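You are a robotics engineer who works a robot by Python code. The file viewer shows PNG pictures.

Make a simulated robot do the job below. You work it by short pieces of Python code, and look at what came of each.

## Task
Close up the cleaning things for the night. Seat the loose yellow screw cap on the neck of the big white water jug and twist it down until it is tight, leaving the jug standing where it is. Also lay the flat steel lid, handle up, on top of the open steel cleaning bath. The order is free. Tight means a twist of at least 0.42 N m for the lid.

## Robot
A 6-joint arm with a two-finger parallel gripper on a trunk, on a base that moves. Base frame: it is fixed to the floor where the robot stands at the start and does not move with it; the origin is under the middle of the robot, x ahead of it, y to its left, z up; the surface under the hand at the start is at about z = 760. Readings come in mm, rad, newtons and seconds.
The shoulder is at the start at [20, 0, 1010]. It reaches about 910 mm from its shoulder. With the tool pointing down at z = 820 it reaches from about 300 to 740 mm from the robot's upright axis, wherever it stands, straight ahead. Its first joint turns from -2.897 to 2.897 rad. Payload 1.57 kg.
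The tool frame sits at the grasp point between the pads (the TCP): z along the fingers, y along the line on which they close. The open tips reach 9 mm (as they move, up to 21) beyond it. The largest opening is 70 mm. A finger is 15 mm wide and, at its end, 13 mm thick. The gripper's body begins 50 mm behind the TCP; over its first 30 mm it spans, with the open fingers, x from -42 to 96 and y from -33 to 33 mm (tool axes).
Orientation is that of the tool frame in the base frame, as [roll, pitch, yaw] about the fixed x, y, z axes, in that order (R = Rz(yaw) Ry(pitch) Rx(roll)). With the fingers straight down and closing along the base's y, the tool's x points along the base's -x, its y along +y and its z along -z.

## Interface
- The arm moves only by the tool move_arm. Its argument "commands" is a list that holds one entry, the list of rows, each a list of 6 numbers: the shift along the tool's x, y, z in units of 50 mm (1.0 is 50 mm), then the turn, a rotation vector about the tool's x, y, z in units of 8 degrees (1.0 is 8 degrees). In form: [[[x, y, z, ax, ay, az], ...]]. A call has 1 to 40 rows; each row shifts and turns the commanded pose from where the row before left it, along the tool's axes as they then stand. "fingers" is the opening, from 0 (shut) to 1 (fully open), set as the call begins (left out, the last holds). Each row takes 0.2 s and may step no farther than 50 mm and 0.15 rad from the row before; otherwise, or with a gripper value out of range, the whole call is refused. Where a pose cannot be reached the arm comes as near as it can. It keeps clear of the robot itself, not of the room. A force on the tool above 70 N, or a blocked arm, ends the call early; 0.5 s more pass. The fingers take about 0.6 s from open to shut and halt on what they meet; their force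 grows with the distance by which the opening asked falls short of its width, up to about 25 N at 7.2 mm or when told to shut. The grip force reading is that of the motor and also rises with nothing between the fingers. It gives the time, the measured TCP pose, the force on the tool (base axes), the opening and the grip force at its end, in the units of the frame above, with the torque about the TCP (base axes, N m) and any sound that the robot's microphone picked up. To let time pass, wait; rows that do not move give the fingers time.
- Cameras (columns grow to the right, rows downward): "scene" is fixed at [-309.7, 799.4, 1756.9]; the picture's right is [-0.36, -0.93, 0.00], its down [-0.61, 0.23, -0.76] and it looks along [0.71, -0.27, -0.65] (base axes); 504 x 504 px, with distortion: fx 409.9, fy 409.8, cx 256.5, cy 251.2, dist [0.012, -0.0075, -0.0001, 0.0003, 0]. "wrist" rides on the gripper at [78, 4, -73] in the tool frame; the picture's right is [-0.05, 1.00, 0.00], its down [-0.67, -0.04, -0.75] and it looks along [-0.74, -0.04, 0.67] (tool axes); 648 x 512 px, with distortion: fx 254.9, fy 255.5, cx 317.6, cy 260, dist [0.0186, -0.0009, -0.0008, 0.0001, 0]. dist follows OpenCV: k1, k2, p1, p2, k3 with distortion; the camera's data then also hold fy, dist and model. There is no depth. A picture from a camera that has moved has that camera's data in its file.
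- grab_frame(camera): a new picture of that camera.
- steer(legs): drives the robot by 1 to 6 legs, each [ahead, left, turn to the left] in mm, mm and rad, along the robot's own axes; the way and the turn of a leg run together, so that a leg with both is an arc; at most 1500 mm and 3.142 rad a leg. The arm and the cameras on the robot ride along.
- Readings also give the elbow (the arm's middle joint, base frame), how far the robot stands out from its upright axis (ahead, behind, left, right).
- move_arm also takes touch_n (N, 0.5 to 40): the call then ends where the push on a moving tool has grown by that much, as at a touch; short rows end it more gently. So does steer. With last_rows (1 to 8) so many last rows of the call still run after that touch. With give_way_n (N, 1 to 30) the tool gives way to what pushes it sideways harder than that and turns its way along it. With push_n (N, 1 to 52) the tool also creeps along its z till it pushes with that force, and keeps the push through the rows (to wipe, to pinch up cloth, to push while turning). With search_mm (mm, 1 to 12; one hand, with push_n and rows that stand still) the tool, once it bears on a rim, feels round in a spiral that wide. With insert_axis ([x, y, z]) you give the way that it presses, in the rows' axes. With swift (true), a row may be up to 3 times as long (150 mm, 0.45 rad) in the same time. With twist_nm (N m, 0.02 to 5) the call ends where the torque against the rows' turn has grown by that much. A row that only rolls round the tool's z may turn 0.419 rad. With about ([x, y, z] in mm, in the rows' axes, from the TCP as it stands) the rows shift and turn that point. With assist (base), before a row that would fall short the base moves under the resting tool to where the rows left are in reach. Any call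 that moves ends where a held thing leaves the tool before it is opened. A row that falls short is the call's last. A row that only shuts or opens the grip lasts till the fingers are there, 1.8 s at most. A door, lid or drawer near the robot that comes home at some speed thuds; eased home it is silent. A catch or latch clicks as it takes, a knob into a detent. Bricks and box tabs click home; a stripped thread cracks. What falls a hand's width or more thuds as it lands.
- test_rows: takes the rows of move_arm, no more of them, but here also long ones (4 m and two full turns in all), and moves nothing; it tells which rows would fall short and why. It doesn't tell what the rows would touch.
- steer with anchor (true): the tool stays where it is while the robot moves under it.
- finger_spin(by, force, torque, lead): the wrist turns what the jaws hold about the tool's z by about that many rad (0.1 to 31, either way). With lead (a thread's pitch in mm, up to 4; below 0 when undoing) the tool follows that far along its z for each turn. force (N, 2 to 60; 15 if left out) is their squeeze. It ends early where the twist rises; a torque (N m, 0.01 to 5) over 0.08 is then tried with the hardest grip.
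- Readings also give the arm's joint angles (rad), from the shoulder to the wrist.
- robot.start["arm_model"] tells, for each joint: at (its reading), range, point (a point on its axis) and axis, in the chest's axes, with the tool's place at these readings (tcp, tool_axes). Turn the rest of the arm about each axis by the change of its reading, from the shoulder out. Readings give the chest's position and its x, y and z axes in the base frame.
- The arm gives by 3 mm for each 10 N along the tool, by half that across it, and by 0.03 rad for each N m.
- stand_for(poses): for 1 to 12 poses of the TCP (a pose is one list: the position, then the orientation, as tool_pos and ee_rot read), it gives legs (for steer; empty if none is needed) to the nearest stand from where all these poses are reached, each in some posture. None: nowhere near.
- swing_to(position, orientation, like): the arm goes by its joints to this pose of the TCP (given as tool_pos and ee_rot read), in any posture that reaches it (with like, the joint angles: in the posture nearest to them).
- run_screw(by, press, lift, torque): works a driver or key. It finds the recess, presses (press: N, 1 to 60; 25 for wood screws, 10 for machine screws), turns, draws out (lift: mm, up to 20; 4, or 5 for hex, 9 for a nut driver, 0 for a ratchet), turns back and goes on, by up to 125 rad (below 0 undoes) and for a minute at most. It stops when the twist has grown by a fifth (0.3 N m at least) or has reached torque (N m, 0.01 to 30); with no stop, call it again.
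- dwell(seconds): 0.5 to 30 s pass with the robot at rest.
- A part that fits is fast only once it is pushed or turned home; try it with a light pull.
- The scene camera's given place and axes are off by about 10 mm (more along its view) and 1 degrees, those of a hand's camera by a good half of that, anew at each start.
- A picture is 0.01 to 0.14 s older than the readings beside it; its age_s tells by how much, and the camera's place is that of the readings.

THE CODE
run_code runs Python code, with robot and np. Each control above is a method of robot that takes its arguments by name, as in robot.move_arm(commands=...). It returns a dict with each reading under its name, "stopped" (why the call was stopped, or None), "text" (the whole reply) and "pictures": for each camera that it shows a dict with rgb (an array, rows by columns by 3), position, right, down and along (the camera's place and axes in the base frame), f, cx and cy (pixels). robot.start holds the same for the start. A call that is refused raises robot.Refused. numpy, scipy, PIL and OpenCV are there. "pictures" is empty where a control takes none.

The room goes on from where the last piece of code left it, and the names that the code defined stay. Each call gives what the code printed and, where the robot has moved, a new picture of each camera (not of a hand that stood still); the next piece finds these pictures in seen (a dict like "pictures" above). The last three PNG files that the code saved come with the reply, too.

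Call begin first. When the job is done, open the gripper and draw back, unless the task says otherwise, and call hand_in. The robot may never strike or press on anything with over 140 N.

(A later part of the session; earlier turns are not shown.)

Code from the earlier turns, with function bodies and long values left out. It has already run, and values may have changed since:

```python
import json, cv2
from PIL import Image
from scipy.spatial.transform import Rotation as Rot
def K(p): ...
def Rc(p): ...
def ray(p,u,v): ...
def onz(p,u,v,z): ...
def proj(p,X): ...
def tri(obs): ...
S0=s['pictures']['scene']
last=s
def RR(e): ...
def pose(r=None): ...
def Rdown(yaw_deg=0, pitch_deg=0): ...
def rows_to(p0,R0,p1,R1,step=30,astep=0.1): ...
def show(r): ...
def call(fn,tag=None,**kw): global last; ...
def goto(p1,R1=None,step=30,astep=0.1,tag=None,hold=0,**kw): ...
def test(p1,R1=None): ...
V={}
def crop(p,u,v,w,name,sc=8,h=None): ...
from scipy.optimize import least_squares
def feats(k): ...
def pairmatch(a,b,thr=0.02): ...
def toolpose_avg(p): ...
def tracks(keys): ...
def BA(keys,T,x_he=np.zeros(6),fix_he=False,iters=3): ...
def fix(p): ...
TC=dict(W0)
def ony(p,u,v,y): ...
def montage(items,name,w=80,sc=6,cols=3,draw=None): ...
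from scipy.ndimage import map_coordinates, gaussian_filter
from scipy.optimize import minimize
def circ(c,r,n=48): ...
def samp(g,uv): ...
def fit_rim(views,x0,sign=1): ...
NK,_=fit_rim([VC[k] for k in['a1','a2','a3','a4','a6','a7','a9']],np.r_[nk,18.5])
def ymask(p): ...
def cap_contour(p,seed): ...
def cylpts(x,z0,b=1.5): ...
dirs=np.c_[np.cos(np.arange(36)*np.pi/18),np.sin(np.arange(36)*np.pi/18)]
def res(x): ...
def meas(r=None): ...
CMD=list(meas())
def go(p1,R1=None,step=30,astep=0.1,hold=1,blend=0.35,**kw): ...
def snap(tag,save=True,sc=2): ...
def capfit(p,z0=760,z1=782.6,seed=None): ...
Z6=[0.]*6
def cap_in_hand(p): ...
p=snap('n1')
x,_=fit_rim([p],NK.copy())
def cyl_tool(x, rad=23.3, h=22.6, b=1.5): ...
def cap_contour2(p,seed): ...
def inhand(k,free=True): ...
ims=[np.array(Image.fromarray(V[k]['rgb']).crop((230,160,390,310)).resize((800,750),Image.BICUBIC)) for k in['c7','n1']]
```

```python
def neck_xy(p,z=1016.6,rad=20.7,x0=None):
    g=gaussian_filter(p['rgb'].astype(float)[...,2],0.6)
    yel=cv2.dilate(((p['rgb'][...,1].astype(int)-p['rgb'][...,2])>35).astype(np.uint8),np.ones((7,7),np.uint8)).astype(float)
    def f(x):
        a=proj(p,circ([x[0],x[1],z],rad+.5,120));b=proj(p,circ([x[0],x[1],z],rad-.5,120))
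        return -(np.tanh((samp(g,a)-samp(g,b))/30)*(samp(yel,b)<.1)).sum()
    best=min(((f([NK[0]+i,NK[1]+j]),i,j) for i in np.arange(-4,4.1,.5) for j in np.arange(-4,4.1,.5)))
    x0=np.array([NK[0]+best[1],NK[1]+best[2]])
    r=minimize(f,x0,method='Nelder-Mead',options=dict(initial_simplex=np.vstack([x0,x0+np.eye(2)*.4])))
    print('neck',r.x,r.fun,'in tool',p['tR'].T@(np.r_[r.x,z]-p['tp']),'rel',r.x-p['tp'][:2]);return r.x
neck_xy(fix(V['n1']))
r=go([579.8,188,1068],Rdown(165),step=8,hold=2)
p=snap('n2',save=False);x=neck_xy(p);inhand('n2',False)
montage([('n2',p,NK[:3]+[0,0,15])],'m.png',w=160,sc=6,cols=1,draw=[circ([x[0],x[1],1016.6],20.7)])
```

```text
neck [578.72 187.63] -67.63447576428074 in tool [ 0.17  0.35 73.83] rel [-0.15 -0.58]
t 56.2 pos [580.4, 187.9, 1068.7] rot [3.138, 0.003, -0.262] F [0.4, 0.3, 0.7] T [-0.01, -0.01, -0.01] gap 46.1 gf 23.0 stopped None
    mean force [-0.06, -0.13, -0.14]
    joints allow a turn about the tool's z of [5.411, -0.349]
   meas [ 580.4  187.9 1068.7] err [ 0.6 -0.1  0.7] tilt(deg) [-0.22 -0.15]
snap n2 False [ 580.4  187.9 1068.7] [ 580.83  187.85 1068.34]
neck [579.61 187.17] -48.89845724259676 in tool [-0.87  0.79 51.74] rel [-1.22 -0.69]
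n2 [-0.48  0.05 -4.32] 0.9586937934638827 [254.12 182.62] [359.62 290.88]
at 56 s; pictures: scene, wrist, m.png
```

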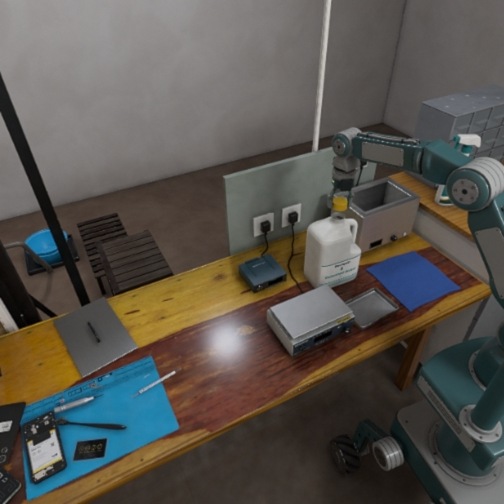

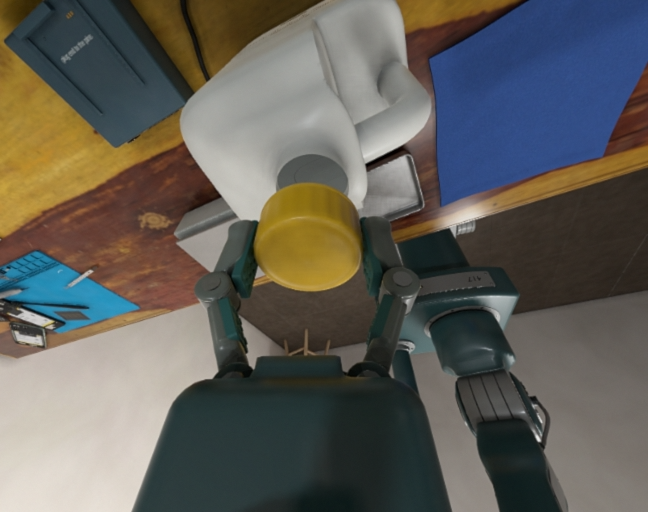

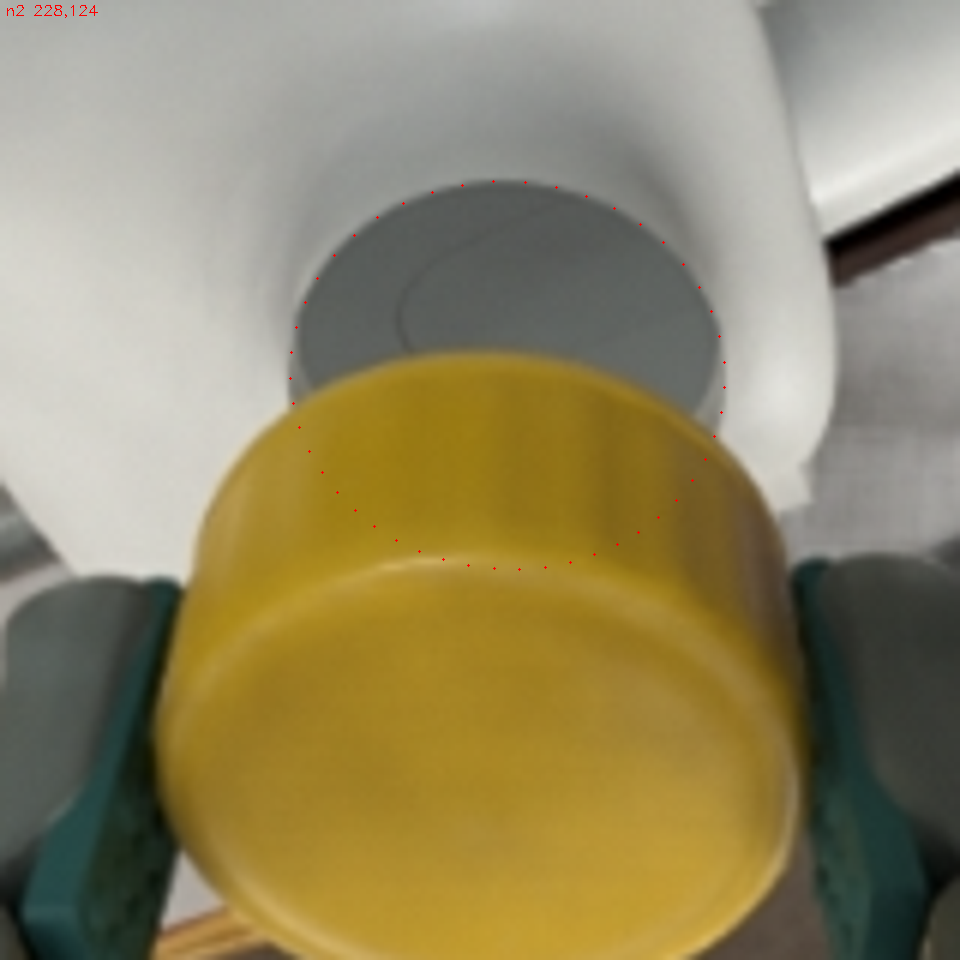

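```python
print(CMD[0])
NX=CMD[0][:2]+[-0.4,-0.6]
r=go([*NX,1042],Rdown(165),step=6,hold=2,blend=0)
p=snap('n3',save=False)
r=go([*NX,1016],Rdown(165),step=1.0,hold=0,touch_n=3,blend=0)
r=call('dwell',seconds=0.6)
p=snap('n4');inhand('n4',False)
```

```text
[ 580.01  187.97 1068.25]
t 57.8 pos [579.4, 188.0, 1047.0] rot [3.142, -0.002, -0.261] F [-2.8, 0.2, 7.8] T [0.06, 0.16, 0.06] gap 46.1 gf 23.4 stopped None
    mean force [-2.27, -0.17, 7.78]
    joints allow a turn about the tool's z of [5.411, -0.349]
   meas [ 579.4  188.  1047. ] err [-0.21  0.63  5.  ] tilt(deg) [ 0.12 -0.01]
snap n3 False [ 579.4  188.  1047. ] [ 580.11  187.28 1046.8 ]
t 58.8 pos [579.4, 188.1, 1046.6] rot [3.14, -0.005, -0.262] F [0.0, -0.3, -0.5] T [-0.03, 0.02, 0.0] gap 46.1 gf 23.1 stopped stopped in row 3: the force on the tool changed by as much as was asked; the commanded pose now lies on the row's line, as far along as the tool got
    joints allow a turn about the tool's z of [5.411, -0.349]
    stopped in row 3 the force on the tool changed by as much as was asked; the commanded pose now lies on the row's line, as far along as the tool got
   meas [ 579.4  188.1 1046.6] err [-0.21  0.73 30.6 ] tilt(deg) [ 0.25 -0.16]
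t 59.4 pos [582.1, 188.6, 1048.2] rot [3.14, -0.005, -0.262] F [0.0, -0.1, 0.0] T [-0.01, 0.0, -0.02] gap 46.1 gf 22.6 stopped None
    mean force [-0.11, 0.33, -0.09]
snap n4 False [ 582.1  188.6 1048.2] [ 581.96  188.39 1047.46]
n4 [-0.65  0.08 -4.1 ] 1.278421695393767 [254.12 182.62] [359.12 290.88]
at 59 s; pictures: scene, wrist, n4.png
```

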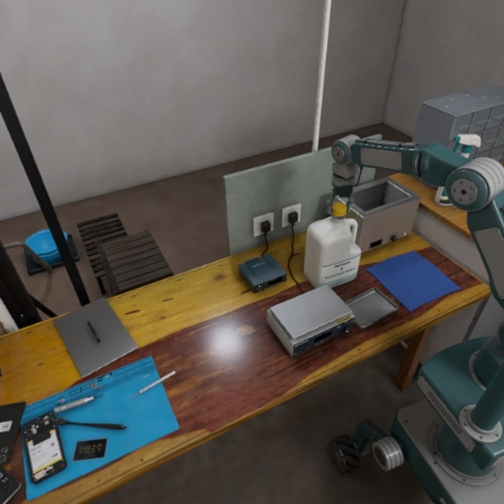

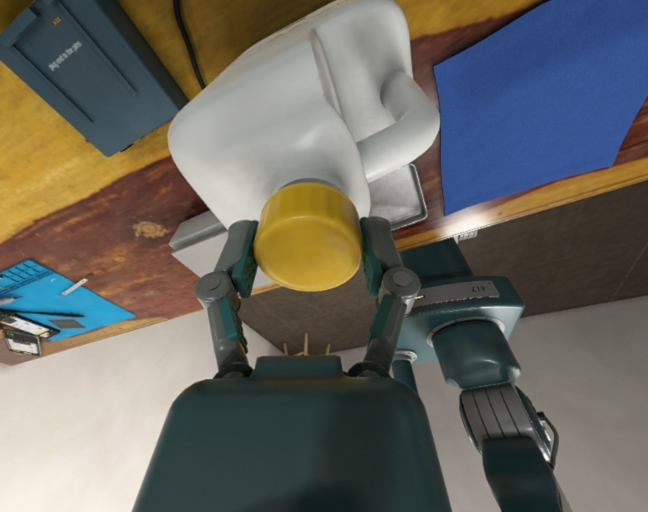

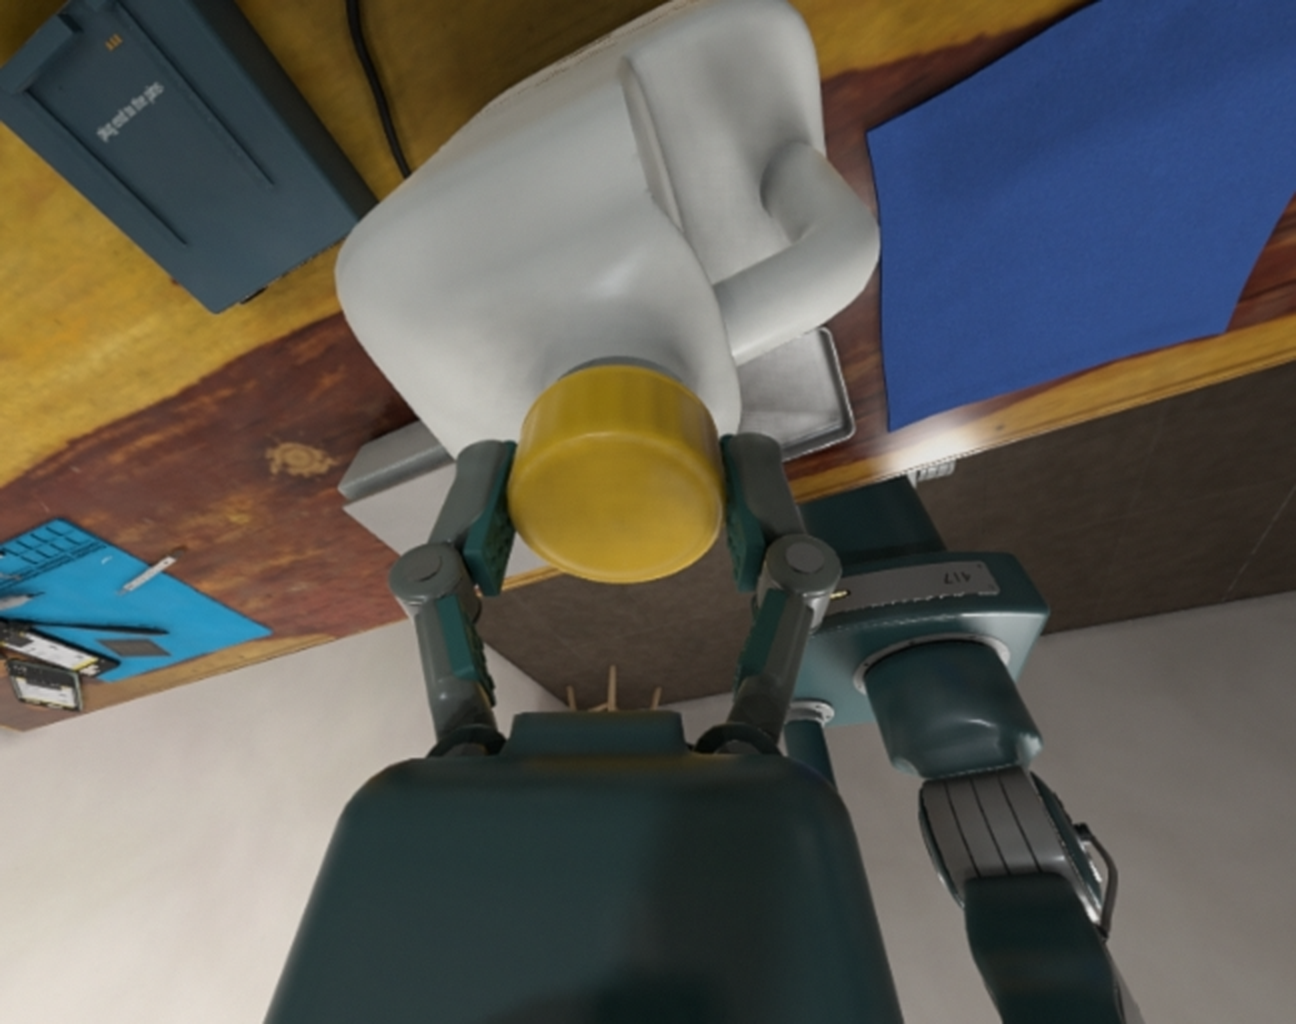

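```python
for k in['n3','n4']:
    p=fix(V[k]);print(k,p['tp'])
P3=fix(V['n3']);P4=fix(V['n4'])
montage([('n3',P3,NK[:3]+[0,0,10]),('n4',P4,NK[:3]+[0,0,10])],'m.png',w=130,sc=7,cols=2,draw=[circ([579.6,187.3,1016.6],20.7)])
sc=seen['scene'];crop(sc,338,215,70,'s.png',sc=12)
print(last['text'])
```

```text
n3 [ 580.11  187.28 1046.8 ]
n4 [ 581.96  188.39 1047.46]
s.png origin 303 180 scale 12
t: 59.4
tool_pos: [582.1, 188.6, 1048.2]
ee_rot: [3.14, -0.005, -0.262]
contact_force: [0.0, -0.1, 0.0]
mean force: [-0.11, 0.33, -0.09]
wrist_torque: [-0.01, 0.0, -0.02]
finger_gap: 46.1
grasp_force: 22.6
joint angles: [-0.323, 0.586, 0.0, 1.229, -0.003, 1.321, -2.555]
elbow: [237.0, 72.3, 1287.8]
robot x, y, heading: [-1.7, 0.1, -0.002]
stands out: [685.0, 325.0, 287.0, 285.0]
chest position: [1.7, 1.6, 1008.9]
chest axes: [[1.0, 0.0, -0.0015], [0.0, 1.0, -0.0015], [0.0015, 0.0015, 1.0]]
at 59 s; pictures: m.png, s.png
```

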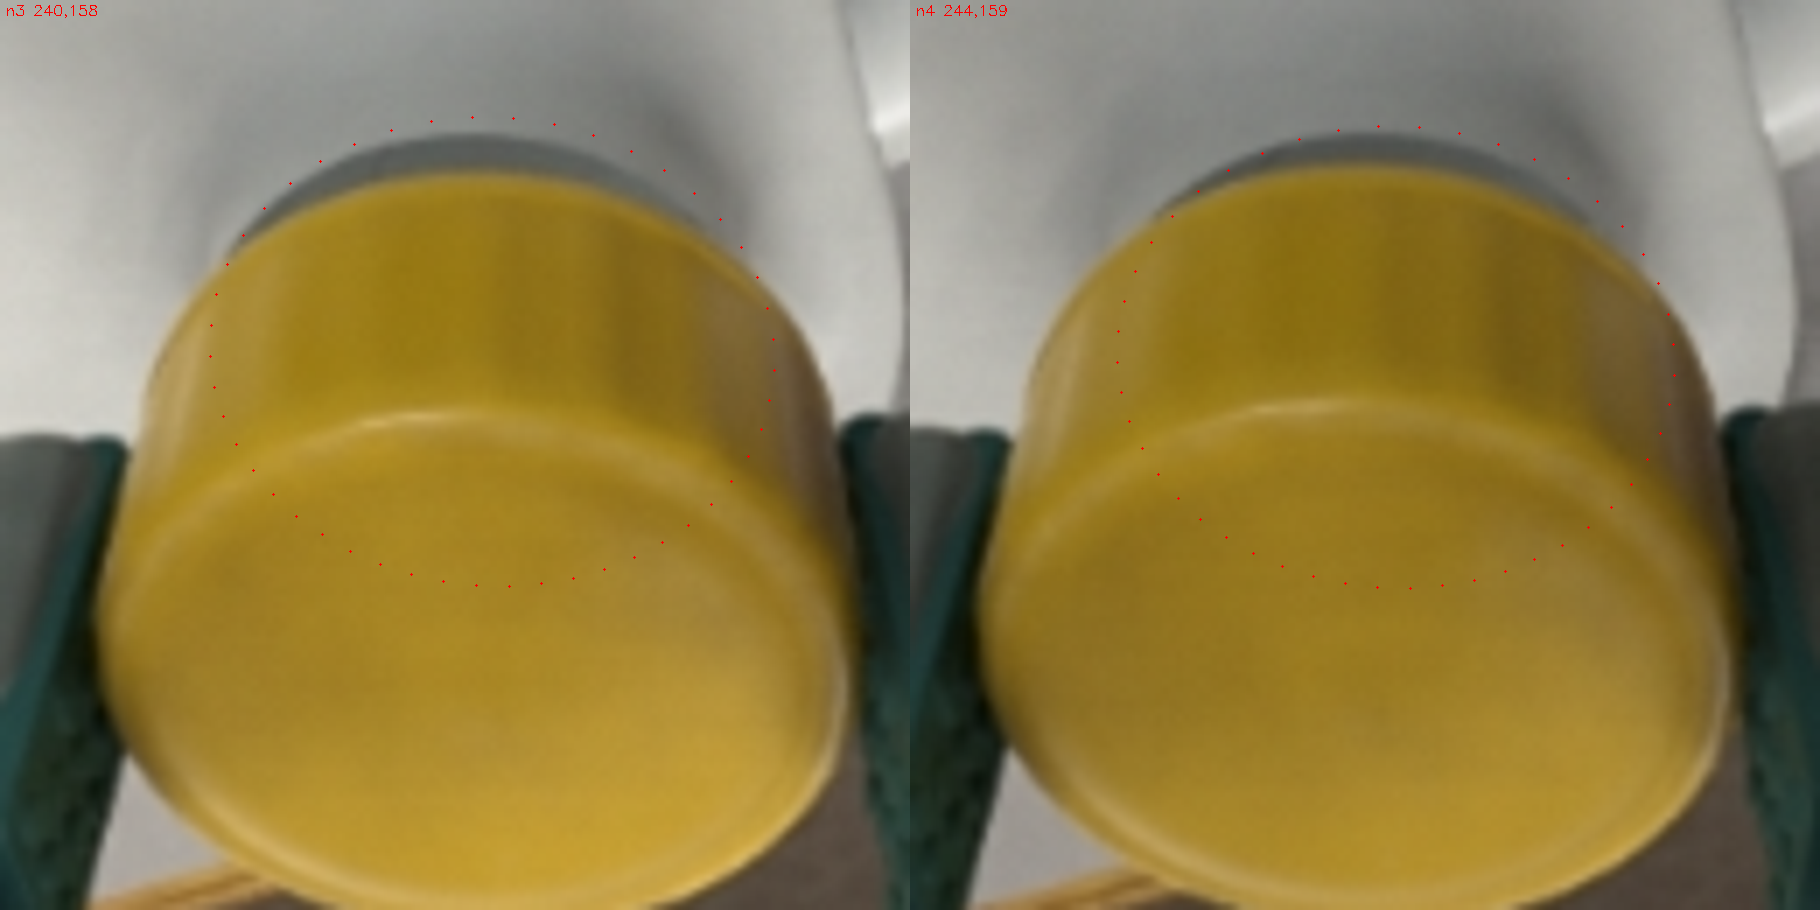

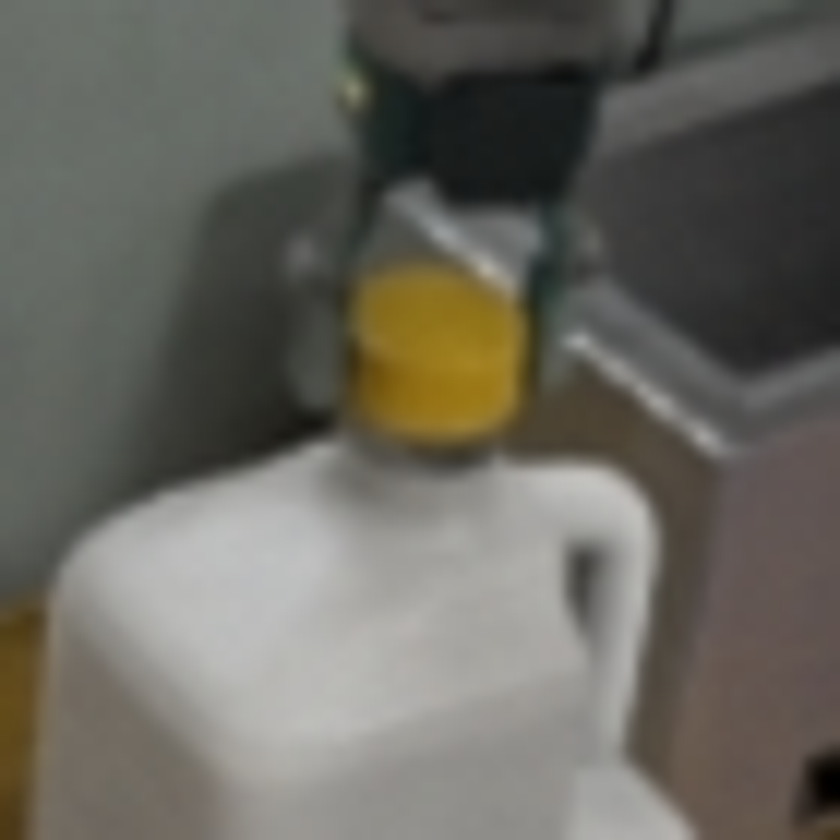

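```python
def rel(d,n=1,hold=0,rot=0,**kw):
    # shift by d (base axes) in n rows, optional clockwise roll rot (rad, total)
    R=CMD[1].copy();rows=[]
    for i in range(n):
        rows.append([float(v) for v in R.T@np.array(d,float)/n/50]+[0.,0.,float(np.degrees(rot/n)/8)])
        R=R@Rot.from_rotvec([0,0,rot/n]).as_matrix()
    r=call('move_arm',commands=[rows+[Z6]*hold],**kw)
    if r['stopped'] or 'push_n' in kw:
        CMD[0],CMD[1]=pose(r)
    else:
        CMD[0]=CMD[0]+d;CMD[1]=R
    return r
CMD[1]=Rdown(165)
r=rel([0,0,3]);r=rel([-1.3,1.0,0],hold=1)
p=snap('n5',save=False)
r=rel([0,0,-24],n=30,touch_n=4)
CMD[1]=Rdown(165)
r=call('dwell',seconds=0.6)
p=snap('n6',save=False)
montage([(k,fix(V[k]),NK[:3]+[0,0,10]) for k in('n5','n6')],'m.png',w=130,sc=7,cols=2,draw=[circ([579.6,187.3,1016.6],20.7)])
```

```text
t 60.2 pos [580.3, 188.2, 1049.8] rot [3.14, -0.005, -0.262] F [0.2, 0.4, -0.1] T [-0.01, -0.02, 0.02] gap 46.1 gf 23.4 stopped None
    joints allow a turn about the tool's z of [5.411, -0.349]
t 60.9 pos [578.9, 190.0, 1050.2] rot [3.14, -0.005, -0.262] F [0.0, 0.1, 0.0] T [-0.05, -0.01, 0.01] gap 46.1 gf 22.5 stopped None
    joints allow a turn about the tool's z of [5.411, -0.349]
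snap n5 False [ 578.9  190.  1050.2] [ 579.35  190.35 1049.62]
t 66.4 pos [579.0, 190.3, 1031.2] rot [3.138, -0.005, -0.262] F [0.9, -1.0, -0.4] T [0.01, 0.01, -0.02] gap 46.1 gf 23.9 stopped stopped in row 25: the force on the tool changed by as much as was asked; the commanded pose now lies on the row's line, as far along as the tool got
    joints allow a turn about the tool's z of [5.411, -0.349]
    stopped in row 25 the force on the tool changed by as much as was asked; the commanded pose now lies on the row's line, as far along as the tool got
t 67.0 pos [579.1, 190.3, 1031.2] rot [3.138, -0.005, -0.262] F [-2.8, -1.4, -0.8] T [-0.02, -0.01, -0.02] gap 46.1 gf 22.8 stopped None
    mean force [-1.91, -1.26, -0.34]
snap n6 False [ 579.1  190.3 1031.2] [ 580.02  189.97 1031.39]
at 67 s; pictures: scene, wrist, m.png
```

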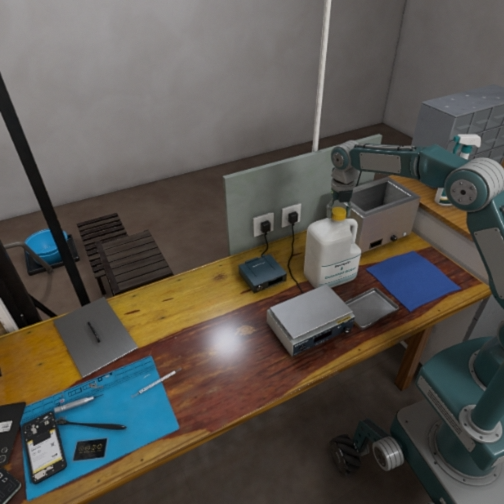

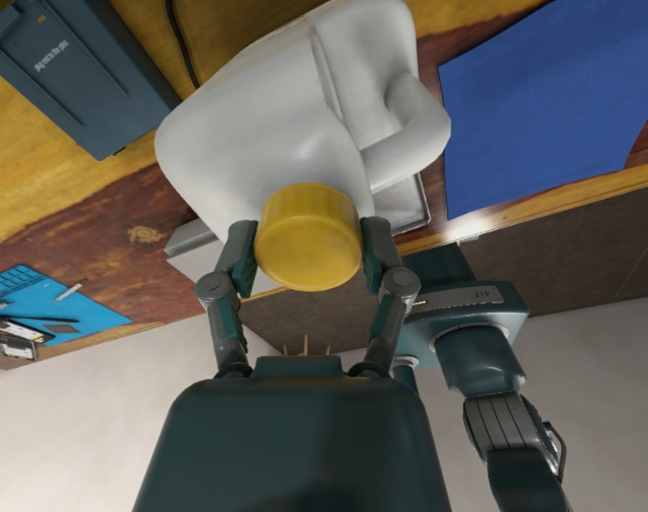

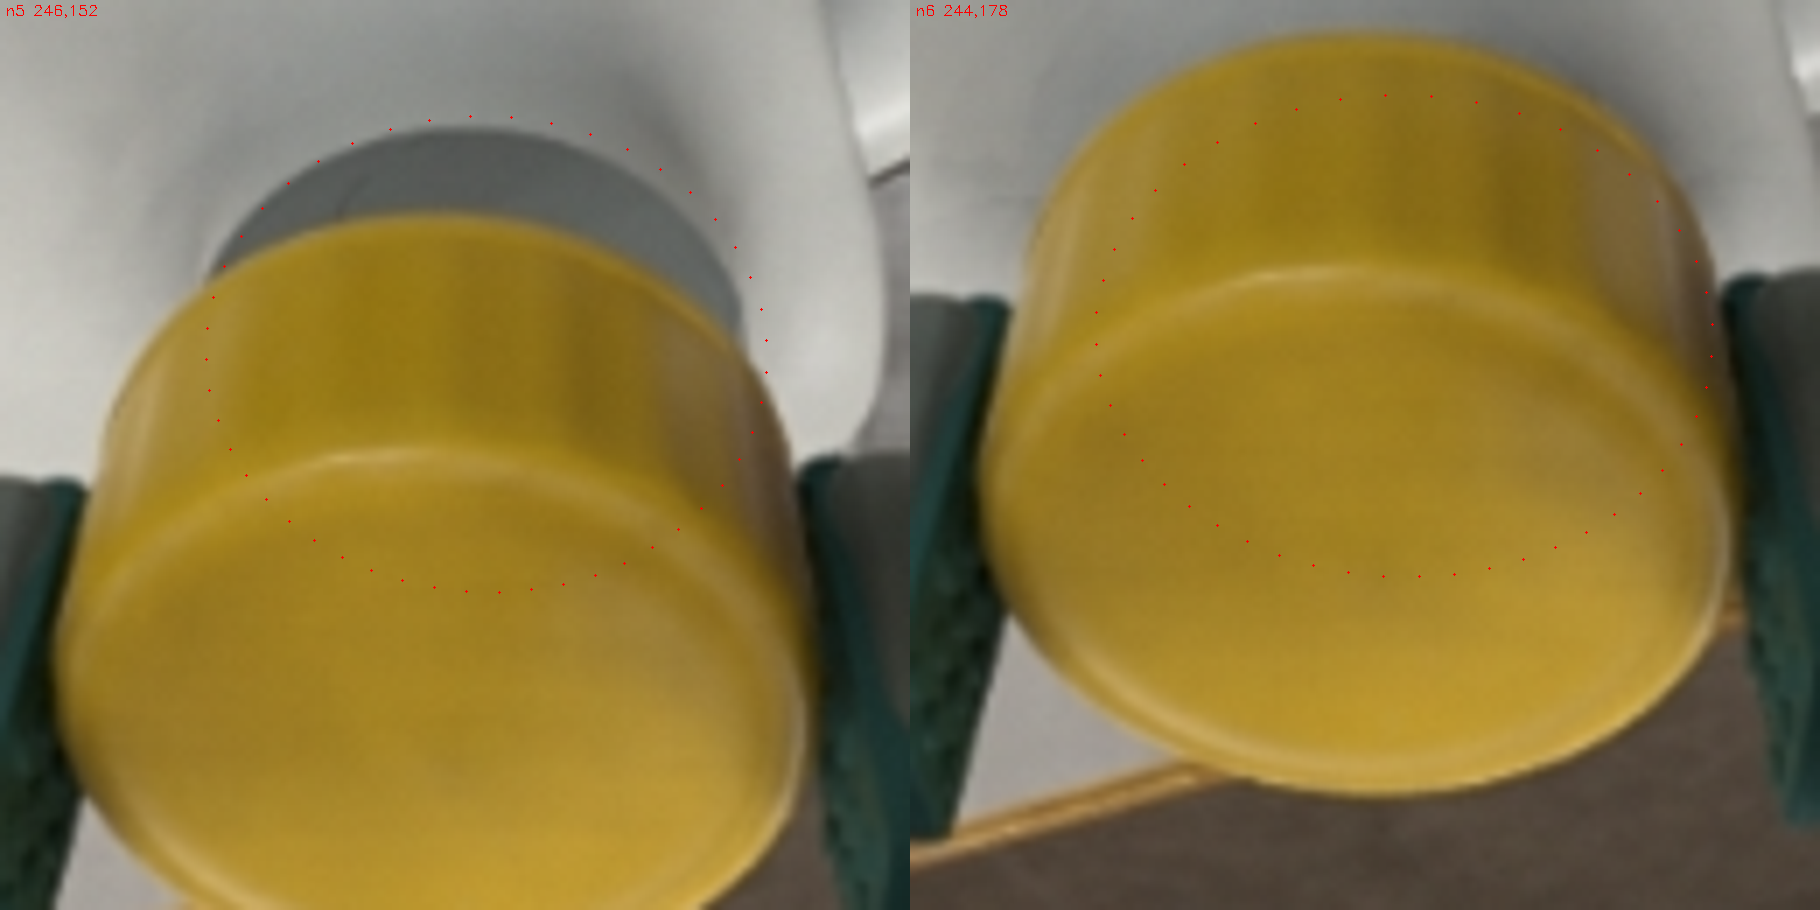

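```python
r=rel([-0.2,-0.5,0],hold=2)
r=call('move_arm',commands=[[Z6]*8],push_n=8)
print(r['text'])
p=snap('n7',save=False);inhand('n7',False)
```

```text
t 67.6 pos [579.1, 190.3, 1031.2] rot [3.138, -0.004, -0.262] F [-2.4, -2.1, 0.3] T [-0.04, 0.03, -0.03] gap 46.7 gf 22.5 stopped None
    mean force [-2.4, -1.39, -0.21]
    joints allow a turn about the tool's z of [5.411, -0.349]
t 69.4 pos [579.0, 190.2, 1031.1] rot [3.14, -0.005, -0.261] F [-2.8, 1.6, 7.1] T [-0.01, 0.07, 0.03] gap 46.6 gf 23.2 stopped None
    mean force [-2.5, 0.9, 7.44]
    joints allow a turn about the tool's z of [5.411, -0.349]
t: 69.4
tool_pos: [579.0, 190.2, 1031.1]
ee_rot: [3.14, -0.005, -0.261]
contact_force: [-2.8, 1.6, 7.1]
mean force: [-2.5, 0.9, 7.44]
wrist_torque: [-0.01, 0.07, 0.03]
finger_gap: 46.6
grasp_force: 23.2
joint angles: [-0.325, 0.59, 0.0, 1.269, -0.003, 1.278, -2.555]
elbow: [242.3, 75.9, 1290.0]
joints allow a turn about the tool's z of: [5.411, -0.349]
robot x, y, heading: [-1.7, 0.1, -0.002]
stands out: [683.0, 325.0, 287.0, 285.0]
chest position: [1.2, 1.6, 1008.9]
chest axes: [[1.0, 0.0, -0.001], [0.0, 1.0, -0.0015], [0.001, 0.0015, 1.0]]
snap n7 False [ 579.   190.2 1031.1] [ 579.97  189.86 1031.25]
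n7 [-0.63  0.1  -4.14] 1.212629188383116 [254.12 182.62] [359.38 291.12]
at 69 s; pictures: scene, wrist
```

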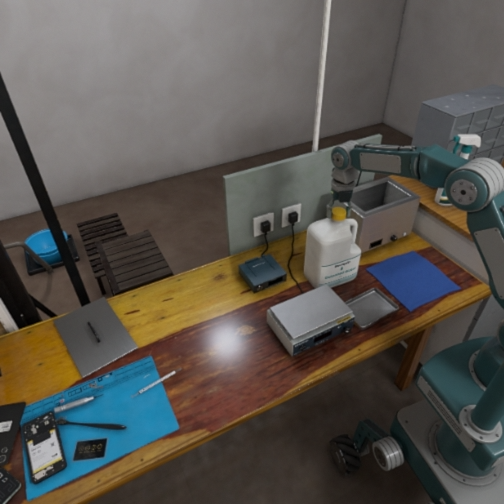

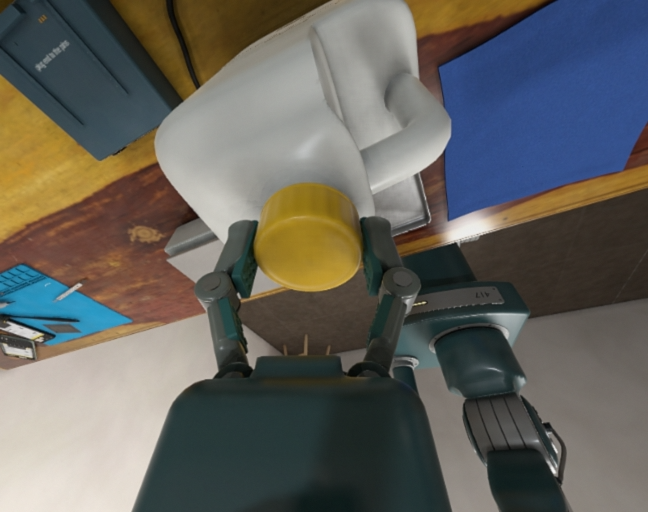

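```python
SC0=seen['scene']
def roll(a,step=0.08,**kw):
    n=int(np.ceil(abs(a)/step))
    return call('move_arm',commands=[[[0.,0.,0.,0.,0.,float(np.degrees(a/n)/8)]]*n],**kw)
def jugcheck(name='s.png'):
    sc=robot.grab_frame(camera='scene')['pictures']['scene']
    ims=[np.array(Image.fromarray(q['rgb']).crop((290,190,390,300)).resize((700,770),Image.BICUBIC)) for q in(S0,sc)]
    Image.fromarray(np.hstack(ims)).save(name)
r=roll(1.0,push_n=8,twist_nm=0.3)
print(r['joint angles'])
p=snap('t1',save=False);inhand('t1',False);jugcheck()
```

```text
t 72.4 pos [577.7, 189.2, 1029.5] rot [-3.136, -0.004, -1.258] F [-1.9, 2.1, 8.5] T [-0.01, 0.06, 0.05] gap 46.7 gf 22.8 stopped None
    joints allow a turn about the tool's z of [4.538, -1.396]
[-0.326, 0.592, 0.0, 1.269, -0.003, 1.274, -1.559]
snap t1 False [ 577.7  189.2 1029.5] [ 578.84  188.73 1029.72]
t1 [ 13.12  -0.92 -30.42] 12.21080604358717 [238.12 182.62] [362.62 345.62]
at 72 s; pictures: scene, wrist, s.png
```

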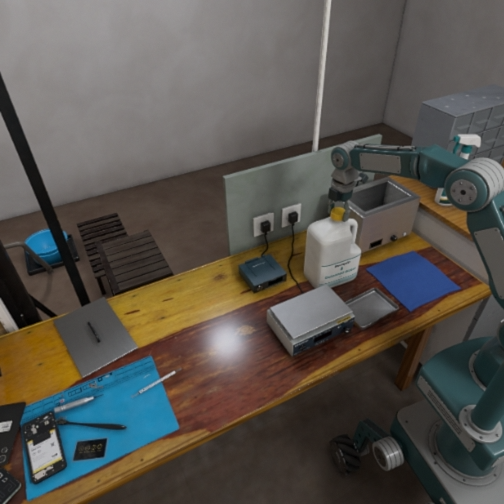

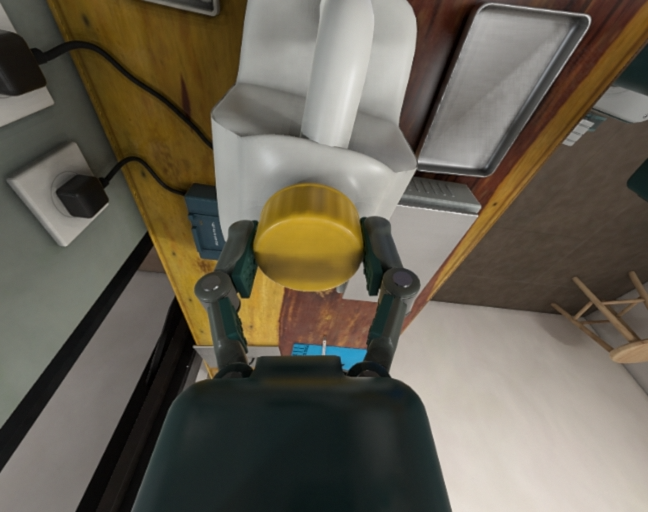

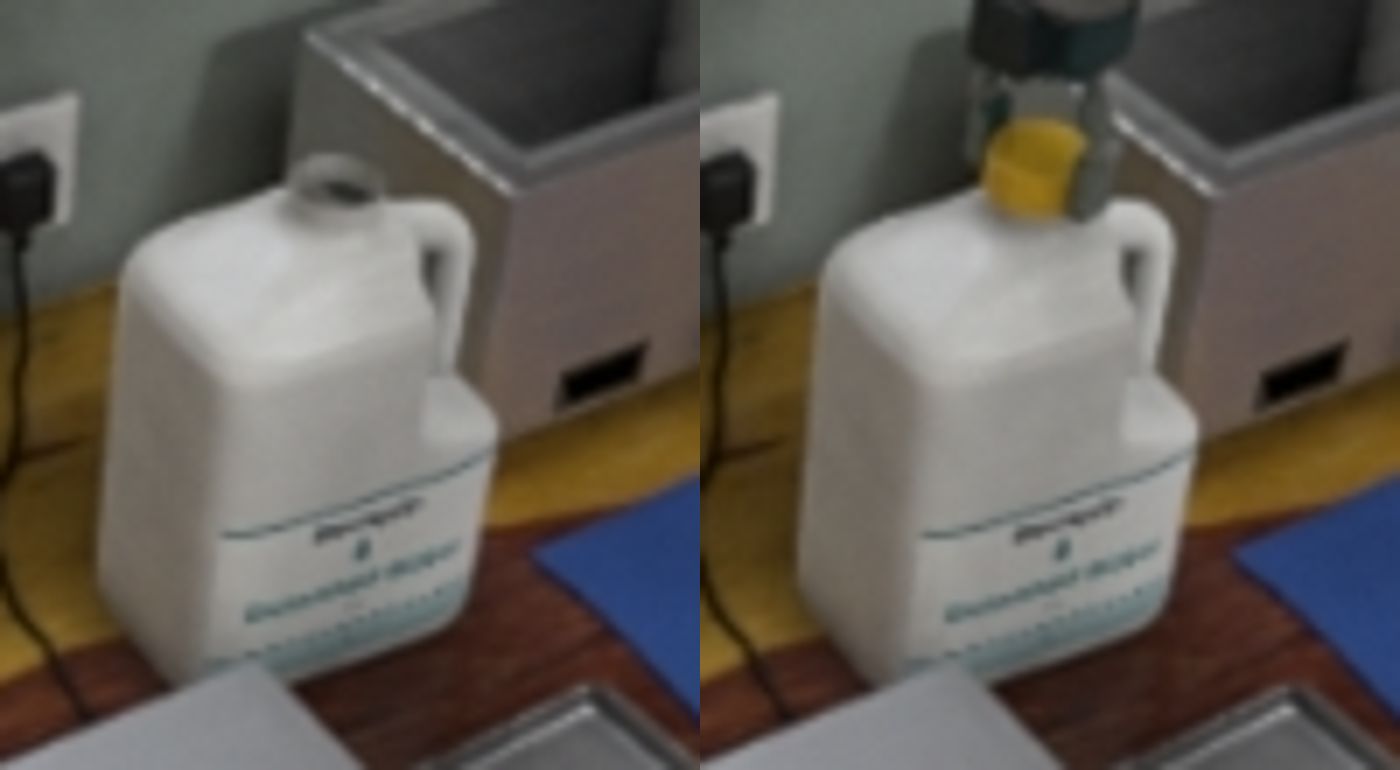

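```python
for i in range(4):
    r=roll(0.8,push_n=8,twist_nm=0.25)
    F_=np.array(r['contact_force'])
    if r['stopped'] or np.hypot(F_[0],F_[1])>7 or abs(r['wrist_torque'][2])>0.2: break
print(r['text'])
p=snap('t2',save=False);jugcheck()
```

```text
t 74.8 pos [580.6, 189.3, 1031.2] rot [-3.137, 0.0, -2.065] F [0.8, -0.2, 7.4] T [0.01, 0.08, 0.03] gap 46.7 gf 21.9 stopped None
    joints allow a turn about the tool's z of [3.665, -2.269]
t 77.1 pos [580.8, 188.8, 1030.9] rot [-3.14, -0.001, -2.855] F [0.9, 0.2, 7.5] T [-0.04, 0.16, 0.06] gap 46.4 gf 22.8 stopped None
    joints allow a turn about the tool's z of [2.967, -2.967]
t 79.5 pos [579.4, 189.6, 1029.8] rot [-3.14, 0.003, 2.624] F [1.6, -0.3, 9.5] T [0.0, 0.06, 0.08] gap 46.4 gf 23.1 stopped None
    joints allow a turn about the tool's z of [2.094, -3.84]
t 81.9 pos [579.2, 189.6, 1029.4] rot [3.142, 0.003, 1.822] F [-0.7, -1.6, 6.7] T [0.02, 0.04, 0.06] gap 46.4 gf 22.9 stopped None
    joints allow a turn about the tool's z of [1.222, -4.538]
t: 81.9
tool_pos: [579.2, 189.6, 1029.4]
ee_rot: [3.142, 0.003, 1.822]
contact_force: [-0.7, -1.6, 6.7]
wrist_torque: [0.02, 0.04, 0.06]
finger_gap: 46.4
grasp_force: 22.9
joint angles: [-0.325, 0.595, 0.0, 1.267, -0.002, 1.276, 1.646]
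elbow: [242.4, 73.2, 1286.0]
joints allow a turn about the tool's z of: [1.222, -4.538]
robot x, y, heading: [-1.7, 0.1, -0.002]
stands out: [628.0, 325.0, 295.0, 285.0]
chest position: [0.3, 0.2, 1009.2]
chest axes: [[1.0, 0.0, -0.0011], [0.0, 1.0, -0.001], [0.0011, 0.001, 1.0]]
snap t2 False [ 579.2  189.6 1029.4] [ 580.24  189.57 1029.58]
at 82 s; pictures: scene, wrist, s.png
```

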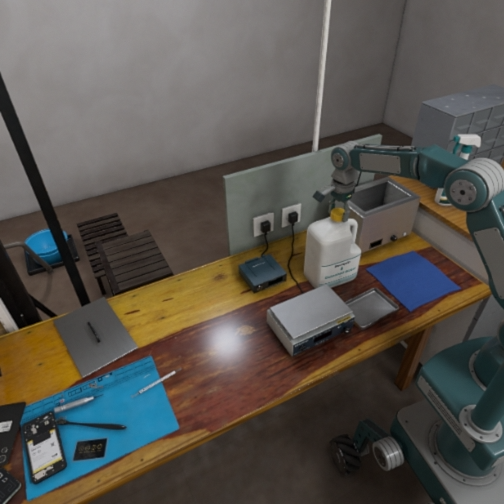

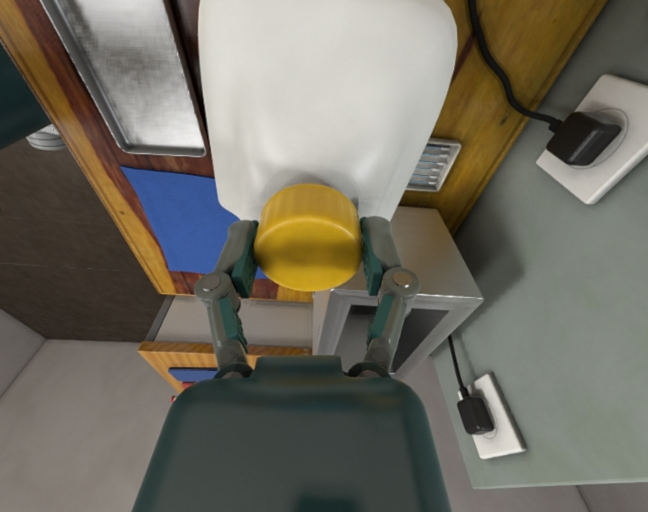

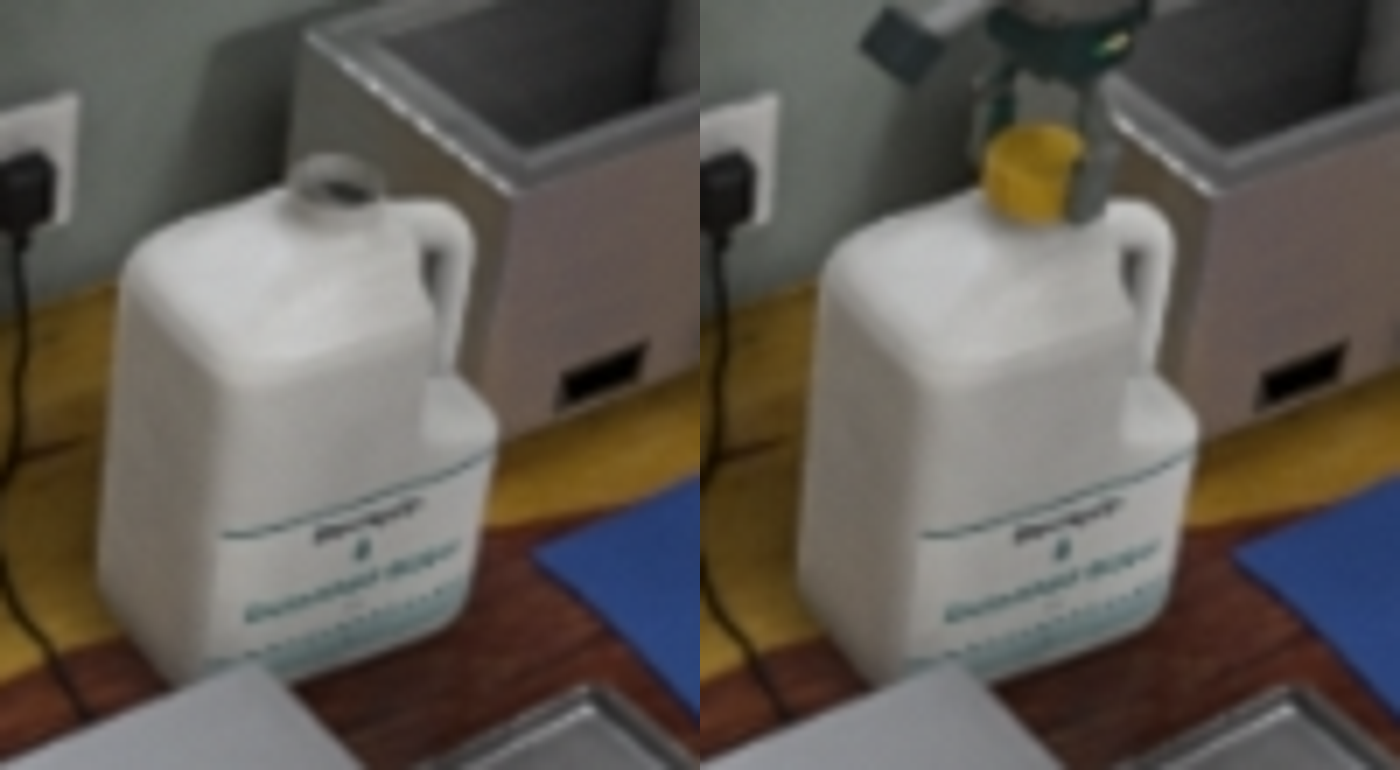

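```python
r=roll(1.1,step=0.04,push_n=8,twist_nm=0.25)
print(r['text'])
p=snap('t3',save=False);jugcheck()
```

```text
t 83.6 pos [579.2, 189.7, 1029.3] rot [3.142, 0.004, 1.655] F [0.4, -1.6, -0.2] T [0.01, -0.05, -0.07] gap 46.5 gf 22.7 stopped stopped in row 5: the torque grew by the amount asked; the commanded pose is now the measured one
    joints allow a turn about the tool's z of [1.222, -4.712]
    stopped in row 5 the torque grew by the amount asked; the commanded pose is now the measured one
t: 83.6
tool_pos: [579.2, 189.7, 1029.3]
ee_rot: [3.142, 0.004, 1.655]
contact_force: [0.4, -1.6, -0.2]
wrist_torque: [0.01, -0.05, -0.07]
finger_gap: 46.5
grasp_force: 22.7
joint angles: [-0.325, 0.595, 0.0, 1.267, -0.003, 1.279, 1.812]
elbow: [242.4, 73.2, 1286.0]
joints allow a turn about the tool's z of: [1.222, -4.712]
robot x, y, heading: [-1.7, 0.1, -0.002]
stands out: [629.0, 325.0, 295.0, 285.0]
chest position: [0.6, 0.5, 1009.2]
chest axes: [[1.0, -0.0001, -0.0015], [0.0001, 1.0, -0.0013], [0.0015, 0.0013, 1.0]]
stopped in row 5: the torque grew by the amount asked; the commanded pose is now the measured one
snap t3 False [ 579.2  189.7 1029.3] [ 579.92  189.25 1028.81]
at 84 s; pictures: scene, wrist, s.png
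```

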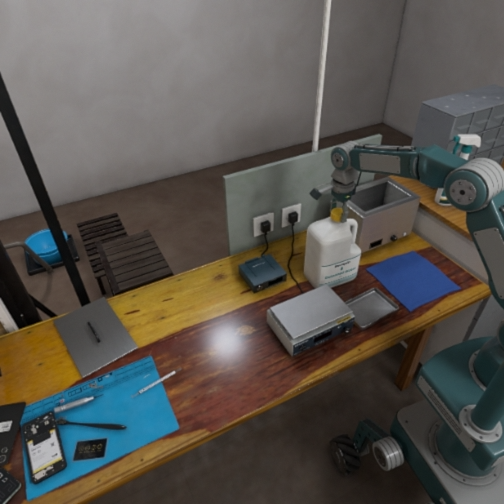

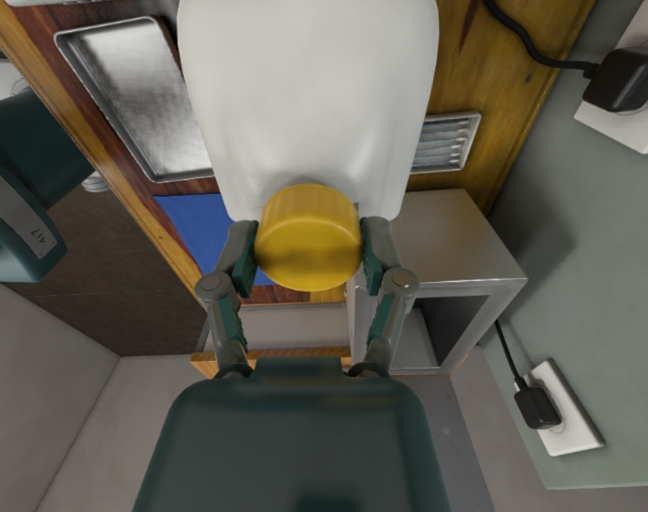

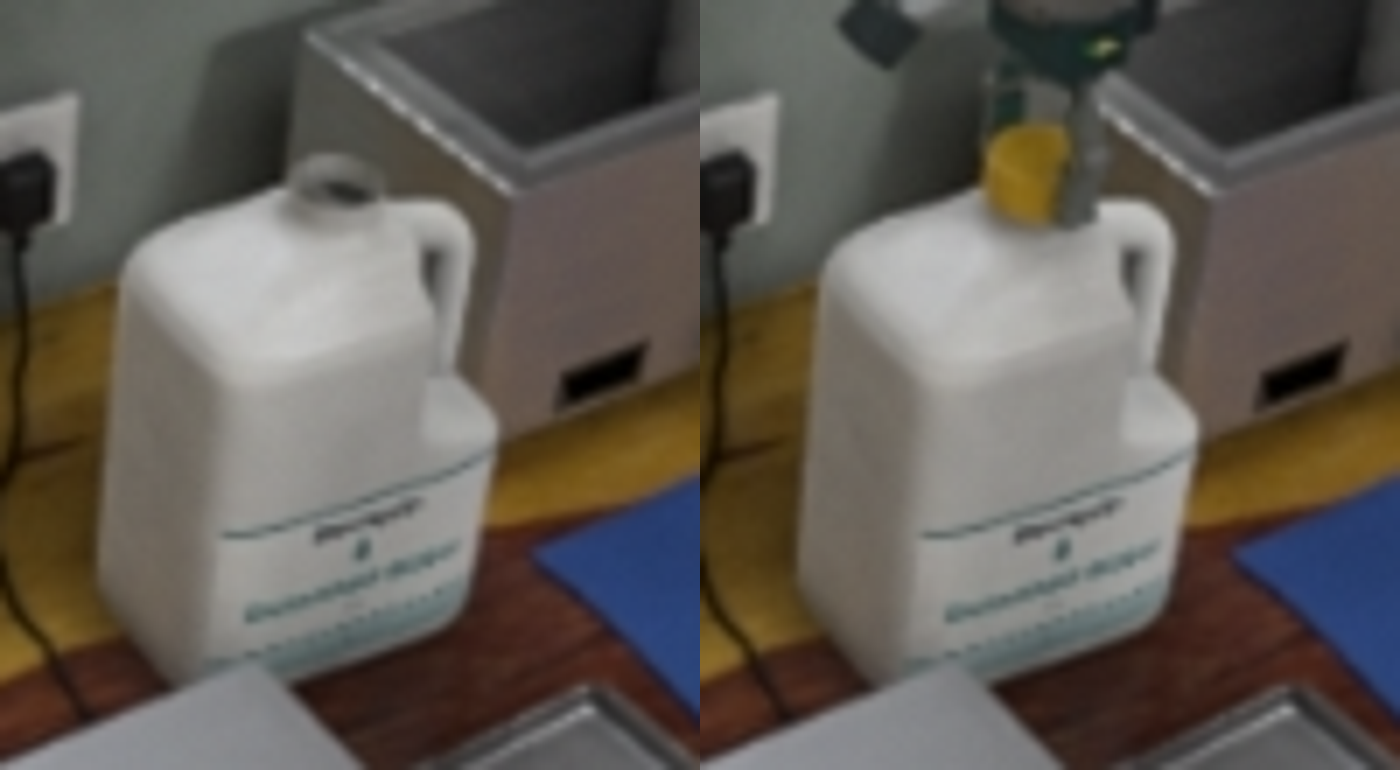

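```python
r=call('move_arm',commands=[[Z6]*4],push_n=15)
hist=[]
for i in range(8):
    r=robot.move_arm(commands=[[[0.,0.,0.,0.,0.,float(np.degrees(0.008)/8)]]*2+[Z6]*2]);last=r
    print(r['t'],r['tool_pos'],r['joint angles'][-1],r['contact_force'],r['wrist_torque'],r['finger_gap'],r['stopped'],[k for k in r if 'sound' in k or 'heard' in k])
    hist.append(r['wrist_torque'][2])
    if r['stopped'] or r['wrist_torque'][2]>0.58: break
print(r['text'])
p=snap('t4',save=False);jugcheck()
```

```text
t 84.6 pos [579.2, 189.6, 1029.3] rot [3.142, 0.004, 1.658] F [-2.0, -1.2, 15.7] T [-0.08, 0.15, -0.08] gap 46.7 gf 22.9 stopped None
    mean force [-1.01, -0.84, 12.56]
    joints allow a turn about the tool's z of [1.222, -4.712]
85.5 [579.2, 189.6, 1029.3] 1.81 [-1.2, 0.3, 15.7] [-0.04, 0.11, 0.16] 46.7 None []
86.4 [579.2, 189.5, 1029.3] 1.824 [-1.1, 1.1, 15.8] [-0.06, 0.05, 0.36] 46.7 None []
87.3 [578.7, 189.4, 1028.6] 1.838 [-3.7, -1.6, 14.9] [-0.1, -0.03, 0.4] 46.7 None []
88.2 [578.7, 189.4, 1028.5] 1.855 [-1.7, -2.3, 14.9] [-0.11, -0.04, 0.39] 47.0 None []
89.1 [578.7, 189.4, 1028.5] 1.871 [-1.3, -2.0, 15.9] [-0.11, -0.09, 0.39] 47.0 None []
90.0 [578.7, 189.3, 1028.4] 1.885 [-3.3, -1.1, 15.6] [0.0, 0.11, 0.43] 47.0 None []
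90.9 [578.7, 189.3, 1028.3] 1.899 [-3.5, -1.8, 14.7] [-0.04, 0.04, 0.39] 47.0 None []
91.8 [578.6, 189.3, 1028.3] 1.918 [0.0, -2.4, 15.9] [0.02, 0.1, 0.49] 47.0 None []
t: 91.8
tool_pos: [578.6, 189.3, 1028.3]
ee_rot: [3.135, 0.001, 1.549]
contact_force: [0.0, -2.4, 15.9]
mean force: [0.46, -2.48, 15.78]
wrist_torque: [0.02, 0.1, 0.49]
finger_gap: 47.0
grasp_force: 22.9
joint angles: [-0.325, 0.595, 0.0, 1.271, -0.003, 1.271, 1.918]
elbow: [244.1, 75.6, 1286.1]
joints allow a turn about the tool's z of: [1.047, -4.887]
robot x, y, heading: [-1.6, 0.1, -0.002]
stands out: [628.0, 325.0, 296.0, 285.0]
chest position: [1.2, 2.2, 1009.2]
chest axes: [[1.0, -0.0001, -0.0007], [0.0001, 1.0, -0.0007], [0.0007, 0.0007, 1.0]]
snap t4 False [ 578.6  189.3 1028.3] [ 579.79  189.35 1028.27]
at 92 s; pictures: scene, wrist, s.png
```

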